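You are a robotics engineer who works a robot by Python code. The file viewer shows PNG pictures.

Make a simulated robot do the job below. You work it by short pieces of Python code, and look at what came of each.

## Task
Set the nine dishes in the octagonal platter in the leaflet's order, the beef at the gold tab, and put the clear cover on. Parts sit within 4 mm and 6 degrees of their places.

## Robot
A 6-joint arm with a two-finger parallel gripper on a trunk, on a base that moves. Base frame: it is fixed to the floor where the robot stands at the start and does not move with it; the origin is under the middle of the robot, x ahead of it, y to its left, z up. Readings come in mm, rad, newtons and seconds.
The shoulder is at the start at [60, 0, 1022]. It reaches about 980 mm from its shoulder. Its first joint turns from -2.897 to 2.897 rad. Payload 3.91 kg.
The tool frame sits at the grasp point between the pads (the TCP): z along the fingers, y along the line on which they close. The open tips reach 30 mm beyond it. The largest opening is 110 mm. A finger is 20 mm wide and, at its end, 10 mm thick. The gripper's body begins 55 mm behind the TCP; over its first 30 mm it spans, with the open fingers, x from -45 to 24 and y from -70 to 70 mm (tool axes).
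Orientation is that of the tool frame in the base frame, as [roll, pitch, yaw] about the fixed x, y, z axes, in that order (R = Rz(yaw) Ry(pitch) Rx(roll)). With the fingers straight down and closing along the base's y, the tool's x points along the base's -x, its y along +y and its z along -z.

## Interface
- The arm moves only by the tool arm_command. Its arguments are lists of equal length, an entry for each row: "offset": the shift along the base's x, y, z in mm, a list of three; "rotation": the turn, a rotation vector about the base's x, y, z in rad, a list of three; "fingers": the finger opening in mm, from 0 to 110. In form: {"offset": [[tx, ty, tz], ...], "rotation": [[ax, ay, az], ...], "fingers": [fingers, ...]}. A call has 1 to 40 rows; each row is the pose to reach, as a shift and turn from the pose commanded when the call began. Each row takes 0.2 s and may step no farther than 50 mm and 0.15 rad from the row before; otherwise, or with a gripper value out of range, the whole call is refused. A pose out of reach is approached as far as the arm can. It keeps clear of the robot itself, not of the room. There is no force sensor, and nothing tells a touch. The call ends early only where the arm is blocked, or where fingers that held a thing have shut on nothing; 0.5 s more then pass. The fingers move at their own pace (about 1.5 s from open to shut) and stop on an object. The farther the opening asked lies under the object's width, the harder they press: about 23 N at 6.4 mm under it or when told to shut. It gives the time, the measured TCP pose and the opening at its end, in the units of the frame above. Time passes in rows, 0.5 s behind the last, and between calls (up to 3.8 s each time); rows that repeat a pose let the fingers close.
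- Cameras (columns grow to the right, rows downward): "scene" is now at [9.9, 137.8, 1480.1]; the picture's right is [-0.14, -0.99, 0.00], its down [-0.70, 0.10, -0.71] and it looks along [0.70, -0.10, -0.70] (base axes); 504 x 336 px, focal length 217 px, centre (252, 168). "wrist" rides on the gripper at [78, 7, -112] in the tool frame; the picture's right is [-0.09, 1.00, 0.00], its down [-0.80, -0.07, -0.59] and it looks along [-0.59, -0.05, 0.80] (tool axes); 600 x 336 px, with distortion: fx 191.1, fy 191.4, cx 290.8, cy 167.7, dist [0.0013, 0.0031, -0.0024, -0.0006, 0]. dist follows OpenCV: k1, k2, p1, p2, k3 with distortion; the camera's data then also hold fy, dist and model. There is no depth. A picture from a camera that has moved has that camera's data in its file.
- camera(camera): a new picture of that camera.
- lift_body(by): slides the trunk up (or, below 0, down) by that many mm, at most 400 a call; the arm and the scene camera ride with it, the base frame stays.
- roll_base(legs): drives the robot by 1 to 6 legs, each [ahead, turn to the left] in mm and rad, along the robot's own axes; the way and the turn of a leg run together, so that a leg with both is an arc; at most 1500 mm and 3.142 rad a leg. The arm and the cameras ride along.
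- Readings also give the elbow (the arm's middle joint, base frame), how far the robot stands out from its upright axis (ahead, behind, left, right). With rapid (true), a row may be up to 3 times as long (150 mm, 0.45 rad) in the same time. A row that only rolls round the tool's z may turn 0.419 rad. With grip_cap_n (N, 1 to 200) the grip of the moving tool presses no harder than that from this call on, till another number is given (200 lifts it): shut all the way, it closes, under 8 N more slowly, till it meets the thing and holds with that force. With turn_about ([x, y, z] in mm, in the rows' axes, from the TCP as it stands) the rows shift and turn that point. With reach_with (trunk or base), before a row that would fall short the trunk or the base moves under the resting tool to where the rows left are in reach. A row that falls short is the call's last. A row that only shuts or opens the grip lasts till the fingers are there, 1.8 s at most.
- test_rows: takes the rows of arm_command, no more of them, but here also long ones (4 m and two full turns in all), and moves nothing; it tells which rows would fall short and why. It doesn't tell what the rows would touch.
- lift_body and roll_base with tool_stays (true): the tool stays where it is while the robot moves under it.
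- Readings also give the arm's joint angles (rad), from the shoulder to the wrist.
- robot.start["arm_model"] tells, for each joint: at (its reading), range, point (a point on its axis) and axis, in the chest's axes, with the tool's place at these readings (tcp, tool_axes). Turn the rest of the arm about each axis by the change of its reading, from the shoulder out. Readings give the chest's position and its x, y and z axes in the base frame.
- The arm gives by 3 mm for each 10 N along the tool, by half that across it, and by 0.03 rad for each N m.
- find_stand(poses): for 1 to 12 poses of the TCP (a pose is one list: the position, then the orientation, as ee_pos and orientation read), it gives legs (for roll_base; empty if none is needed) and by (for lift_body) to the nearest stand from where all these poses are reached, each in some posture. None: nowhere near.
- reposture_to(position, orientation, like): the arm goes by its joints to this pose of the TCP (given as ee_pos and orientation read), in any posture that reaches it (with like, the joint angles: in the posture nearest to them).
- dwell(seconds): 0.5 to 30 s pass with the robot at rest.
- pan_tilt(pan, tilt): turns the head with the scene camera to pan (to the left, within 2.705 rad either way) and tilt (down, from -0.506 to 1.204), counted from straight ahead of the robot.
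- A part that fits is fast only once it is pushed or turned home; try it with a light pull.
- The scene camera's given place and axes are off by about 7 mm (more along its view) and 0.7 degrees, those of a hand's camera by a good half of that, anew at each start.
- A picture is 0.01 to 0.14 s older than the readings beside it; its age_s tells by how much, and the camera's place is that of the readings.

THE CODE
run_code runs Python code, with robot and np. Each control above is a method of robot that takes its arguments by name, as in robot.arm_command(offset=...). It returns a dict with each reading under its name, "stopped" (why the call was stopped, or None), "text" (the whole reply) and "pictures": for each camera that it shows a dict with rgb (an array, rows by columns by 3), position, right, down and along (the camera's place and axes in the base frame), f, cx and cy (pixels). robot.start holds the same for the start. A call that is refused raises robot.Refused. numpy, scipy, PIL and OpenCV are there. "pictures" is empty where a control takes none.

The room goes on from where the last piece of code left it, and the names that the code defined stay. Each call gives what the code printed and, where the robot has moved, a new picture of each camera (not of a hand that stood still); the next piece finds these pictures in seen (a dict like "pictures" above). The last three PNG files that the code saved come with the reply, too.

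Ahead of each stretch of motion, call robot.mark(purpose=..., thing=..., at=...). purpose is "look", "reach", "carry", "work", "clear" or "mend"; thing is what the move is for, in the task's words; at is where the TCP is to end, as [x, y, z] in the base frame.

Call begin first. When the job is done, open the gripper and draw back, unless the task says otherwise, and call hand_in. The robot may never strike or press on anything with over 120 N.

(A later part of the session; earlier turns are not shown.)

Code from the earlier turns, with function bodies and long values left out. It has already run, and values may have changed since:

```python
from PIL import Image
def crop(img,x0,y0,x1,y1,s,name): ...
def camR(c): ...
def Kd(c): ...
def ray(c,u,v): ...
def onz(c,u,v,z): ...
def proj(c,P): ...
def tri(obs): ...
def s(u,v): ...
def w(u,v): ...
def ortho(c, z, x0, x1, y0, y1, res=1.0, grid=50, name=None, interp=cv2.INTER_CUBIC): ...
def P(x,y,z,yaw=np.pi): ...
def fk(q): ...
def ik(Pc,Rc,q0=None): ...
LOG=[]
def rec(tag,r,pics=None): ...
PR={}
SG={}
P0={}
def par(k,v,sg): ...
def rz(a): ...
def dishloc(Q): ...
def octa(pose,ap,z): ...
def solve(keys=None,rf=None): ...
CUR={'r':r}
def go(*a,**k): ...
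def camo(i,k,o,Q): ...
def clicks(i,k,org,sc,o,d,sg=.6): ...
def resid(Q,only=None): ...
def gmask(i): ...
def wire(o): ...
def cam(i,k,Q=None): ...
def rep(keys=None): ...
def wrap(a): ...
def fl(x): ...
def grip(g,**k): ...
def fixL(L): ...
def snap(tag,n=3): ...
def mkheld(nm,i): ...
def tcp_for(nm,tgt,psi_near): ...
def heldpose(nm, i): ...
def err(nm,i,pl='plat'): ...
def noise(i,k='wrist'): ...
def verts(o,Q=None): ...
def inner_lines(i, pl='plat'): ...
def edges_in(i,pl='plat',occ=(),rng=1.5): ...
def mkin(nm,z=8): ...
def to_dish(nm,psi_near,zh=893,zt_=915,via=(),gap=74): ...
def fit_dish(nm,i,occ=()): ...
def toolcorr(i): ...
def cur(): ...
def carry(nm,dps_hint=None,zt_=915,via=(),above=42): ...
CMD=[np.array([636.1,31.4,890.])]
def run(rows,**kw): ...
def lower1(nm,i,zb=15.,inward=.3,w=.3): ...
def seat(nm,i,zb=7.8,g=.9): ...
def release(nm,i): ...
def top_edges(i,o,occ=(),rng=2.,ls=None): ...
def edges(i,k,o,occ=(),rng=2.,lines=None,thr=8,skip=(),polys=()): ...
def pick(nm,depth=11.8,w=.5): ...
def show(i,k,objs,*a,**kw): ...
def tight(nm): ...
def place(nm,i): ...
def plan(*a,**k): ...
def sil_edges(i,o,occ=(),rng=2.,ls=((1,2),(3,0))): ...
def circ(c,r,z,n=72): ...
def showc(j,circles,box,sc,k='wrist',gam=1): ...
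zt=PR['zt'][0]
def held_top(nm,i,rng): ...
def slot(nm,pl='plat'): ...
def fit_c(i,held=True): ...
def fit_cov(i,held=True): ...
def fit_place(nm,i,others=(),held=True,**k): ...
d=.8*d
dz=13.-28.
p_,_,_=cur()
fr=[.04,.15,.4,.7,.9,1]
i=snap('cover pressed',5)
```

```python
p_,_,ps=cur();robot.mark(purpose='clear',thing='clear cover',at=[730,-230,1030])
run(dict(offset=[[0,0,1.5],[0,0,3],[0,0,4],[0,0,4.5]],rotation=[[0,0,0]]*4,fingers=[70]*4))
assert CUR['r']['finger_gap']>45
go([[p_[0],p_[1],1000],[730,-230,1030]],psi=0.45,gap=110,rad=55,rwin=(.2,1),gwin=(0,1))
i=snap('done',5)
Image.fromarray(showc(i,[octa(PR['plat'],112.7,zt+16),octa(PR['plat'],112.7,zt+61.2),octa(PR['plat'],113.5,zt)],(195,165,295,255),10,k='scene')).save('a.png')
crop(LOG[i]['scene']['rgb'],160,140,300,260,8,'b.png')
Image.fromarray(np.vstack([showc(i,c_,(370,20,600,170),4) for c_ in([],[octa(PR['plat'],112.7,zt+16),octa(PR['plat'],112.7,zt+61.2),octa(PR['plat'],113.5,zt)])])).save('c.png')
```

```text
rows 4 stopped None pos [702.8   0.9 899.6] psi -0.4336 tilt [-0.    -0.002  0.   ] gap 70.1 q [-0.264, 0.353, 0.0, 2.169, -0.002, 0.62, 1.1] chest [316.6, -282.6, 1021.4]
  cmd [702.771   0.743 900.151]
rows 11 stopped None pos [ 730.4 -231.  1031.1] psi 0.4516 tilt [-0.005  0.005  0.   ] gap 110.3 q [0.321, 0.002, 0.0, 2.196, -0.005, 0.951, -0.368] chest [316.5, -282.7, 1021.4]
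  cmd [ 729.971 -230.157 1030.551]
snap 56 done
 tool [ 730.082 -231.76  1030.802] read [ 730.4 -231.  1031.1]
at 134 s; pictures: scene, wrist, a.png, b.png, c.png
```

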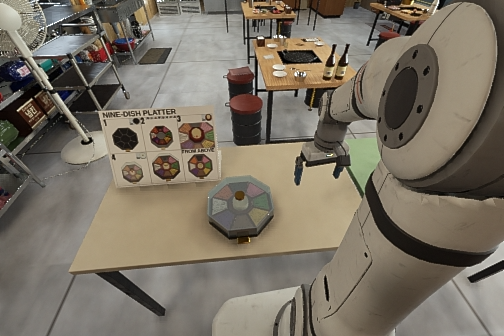

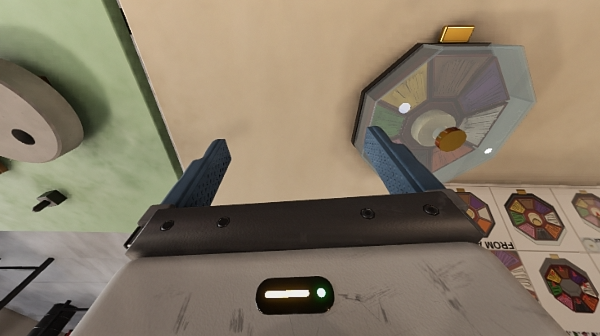

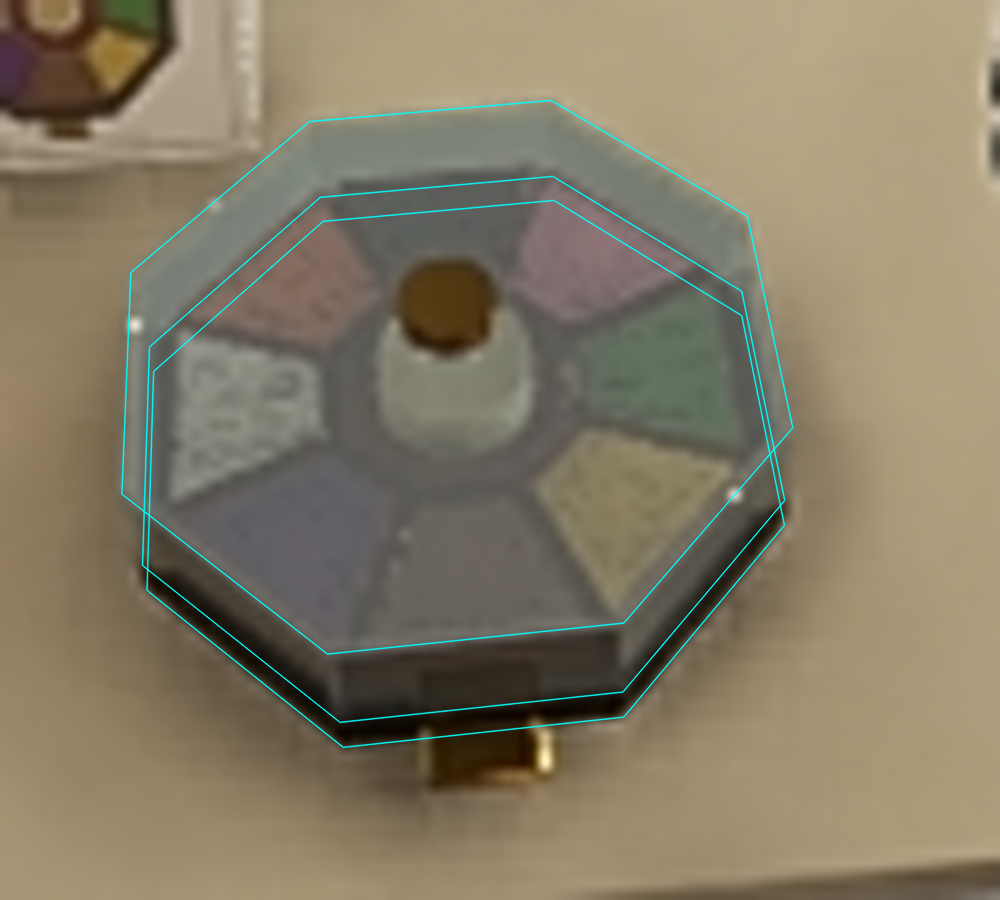

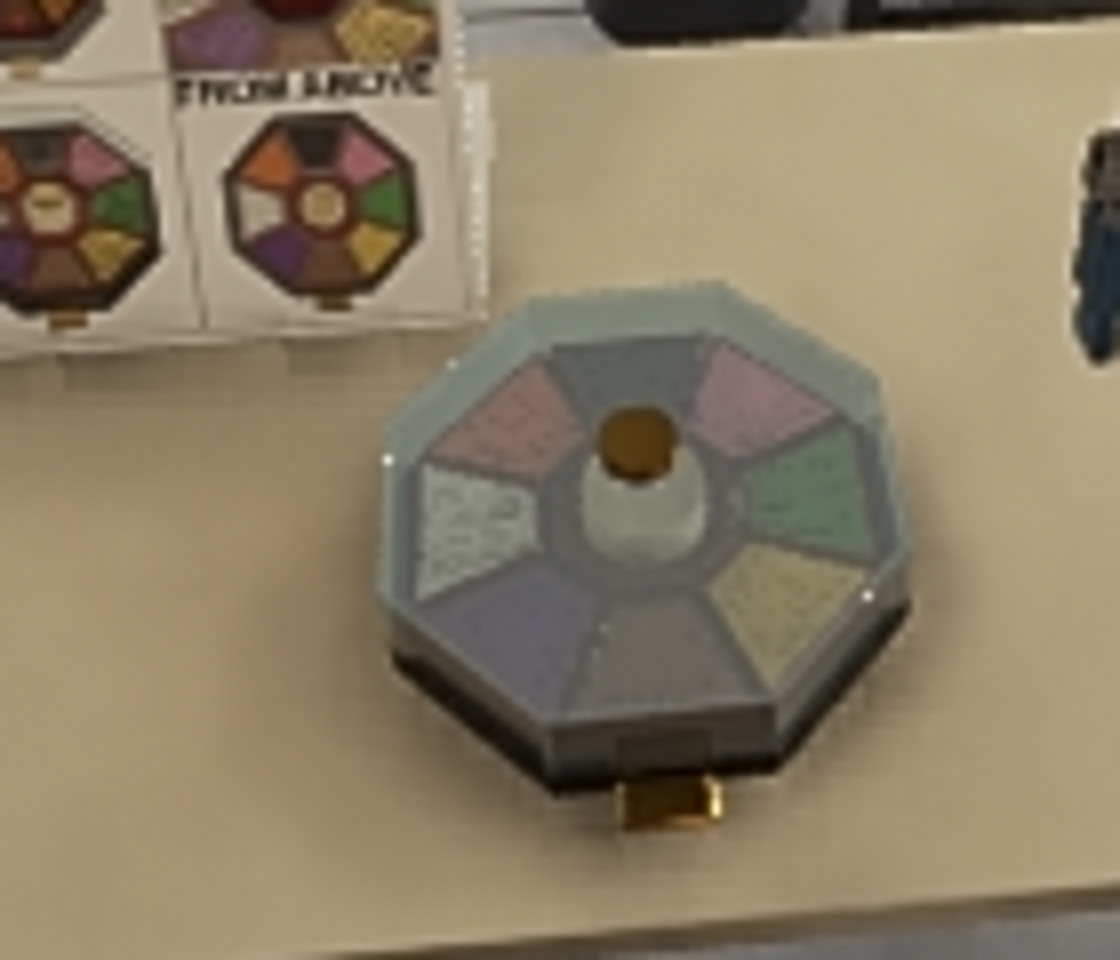

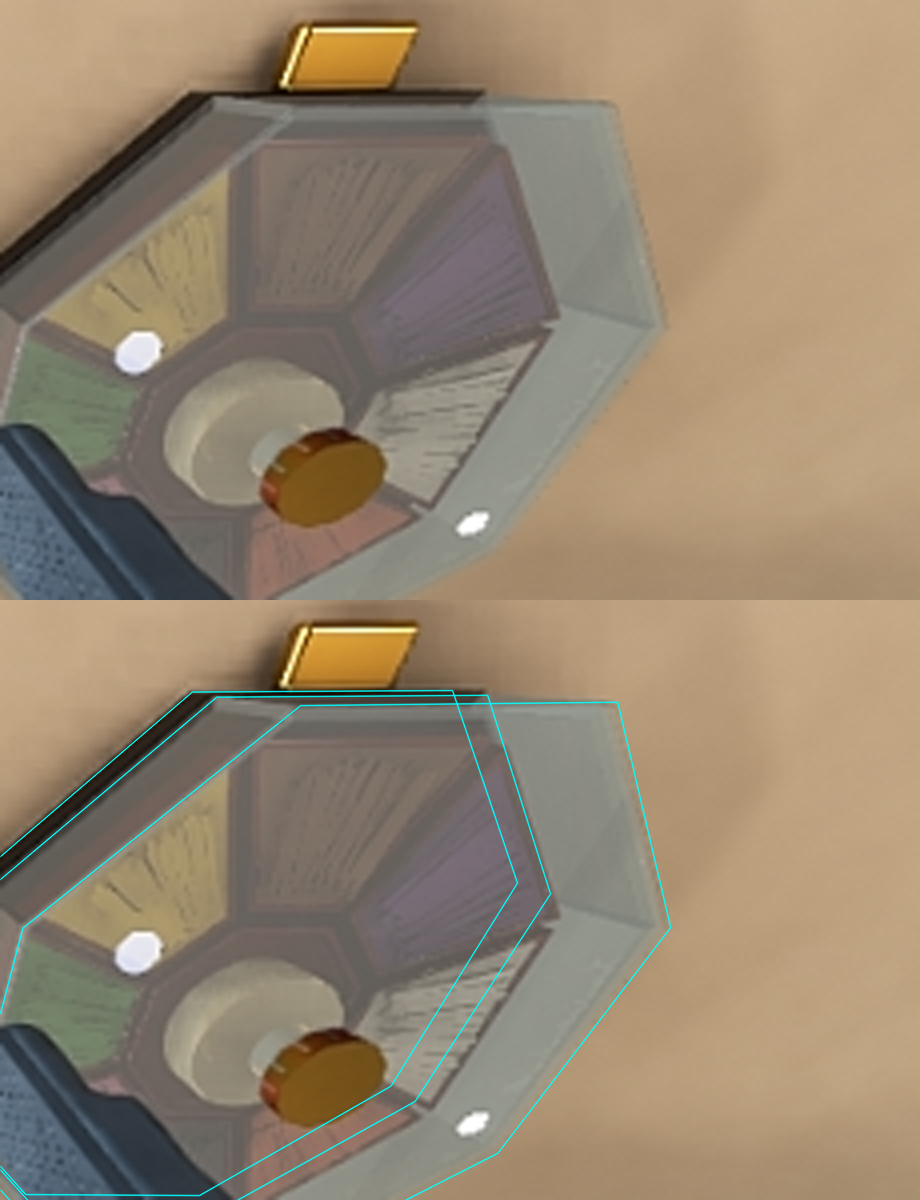

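Request:
hand_in()

```text
Handed in.
```

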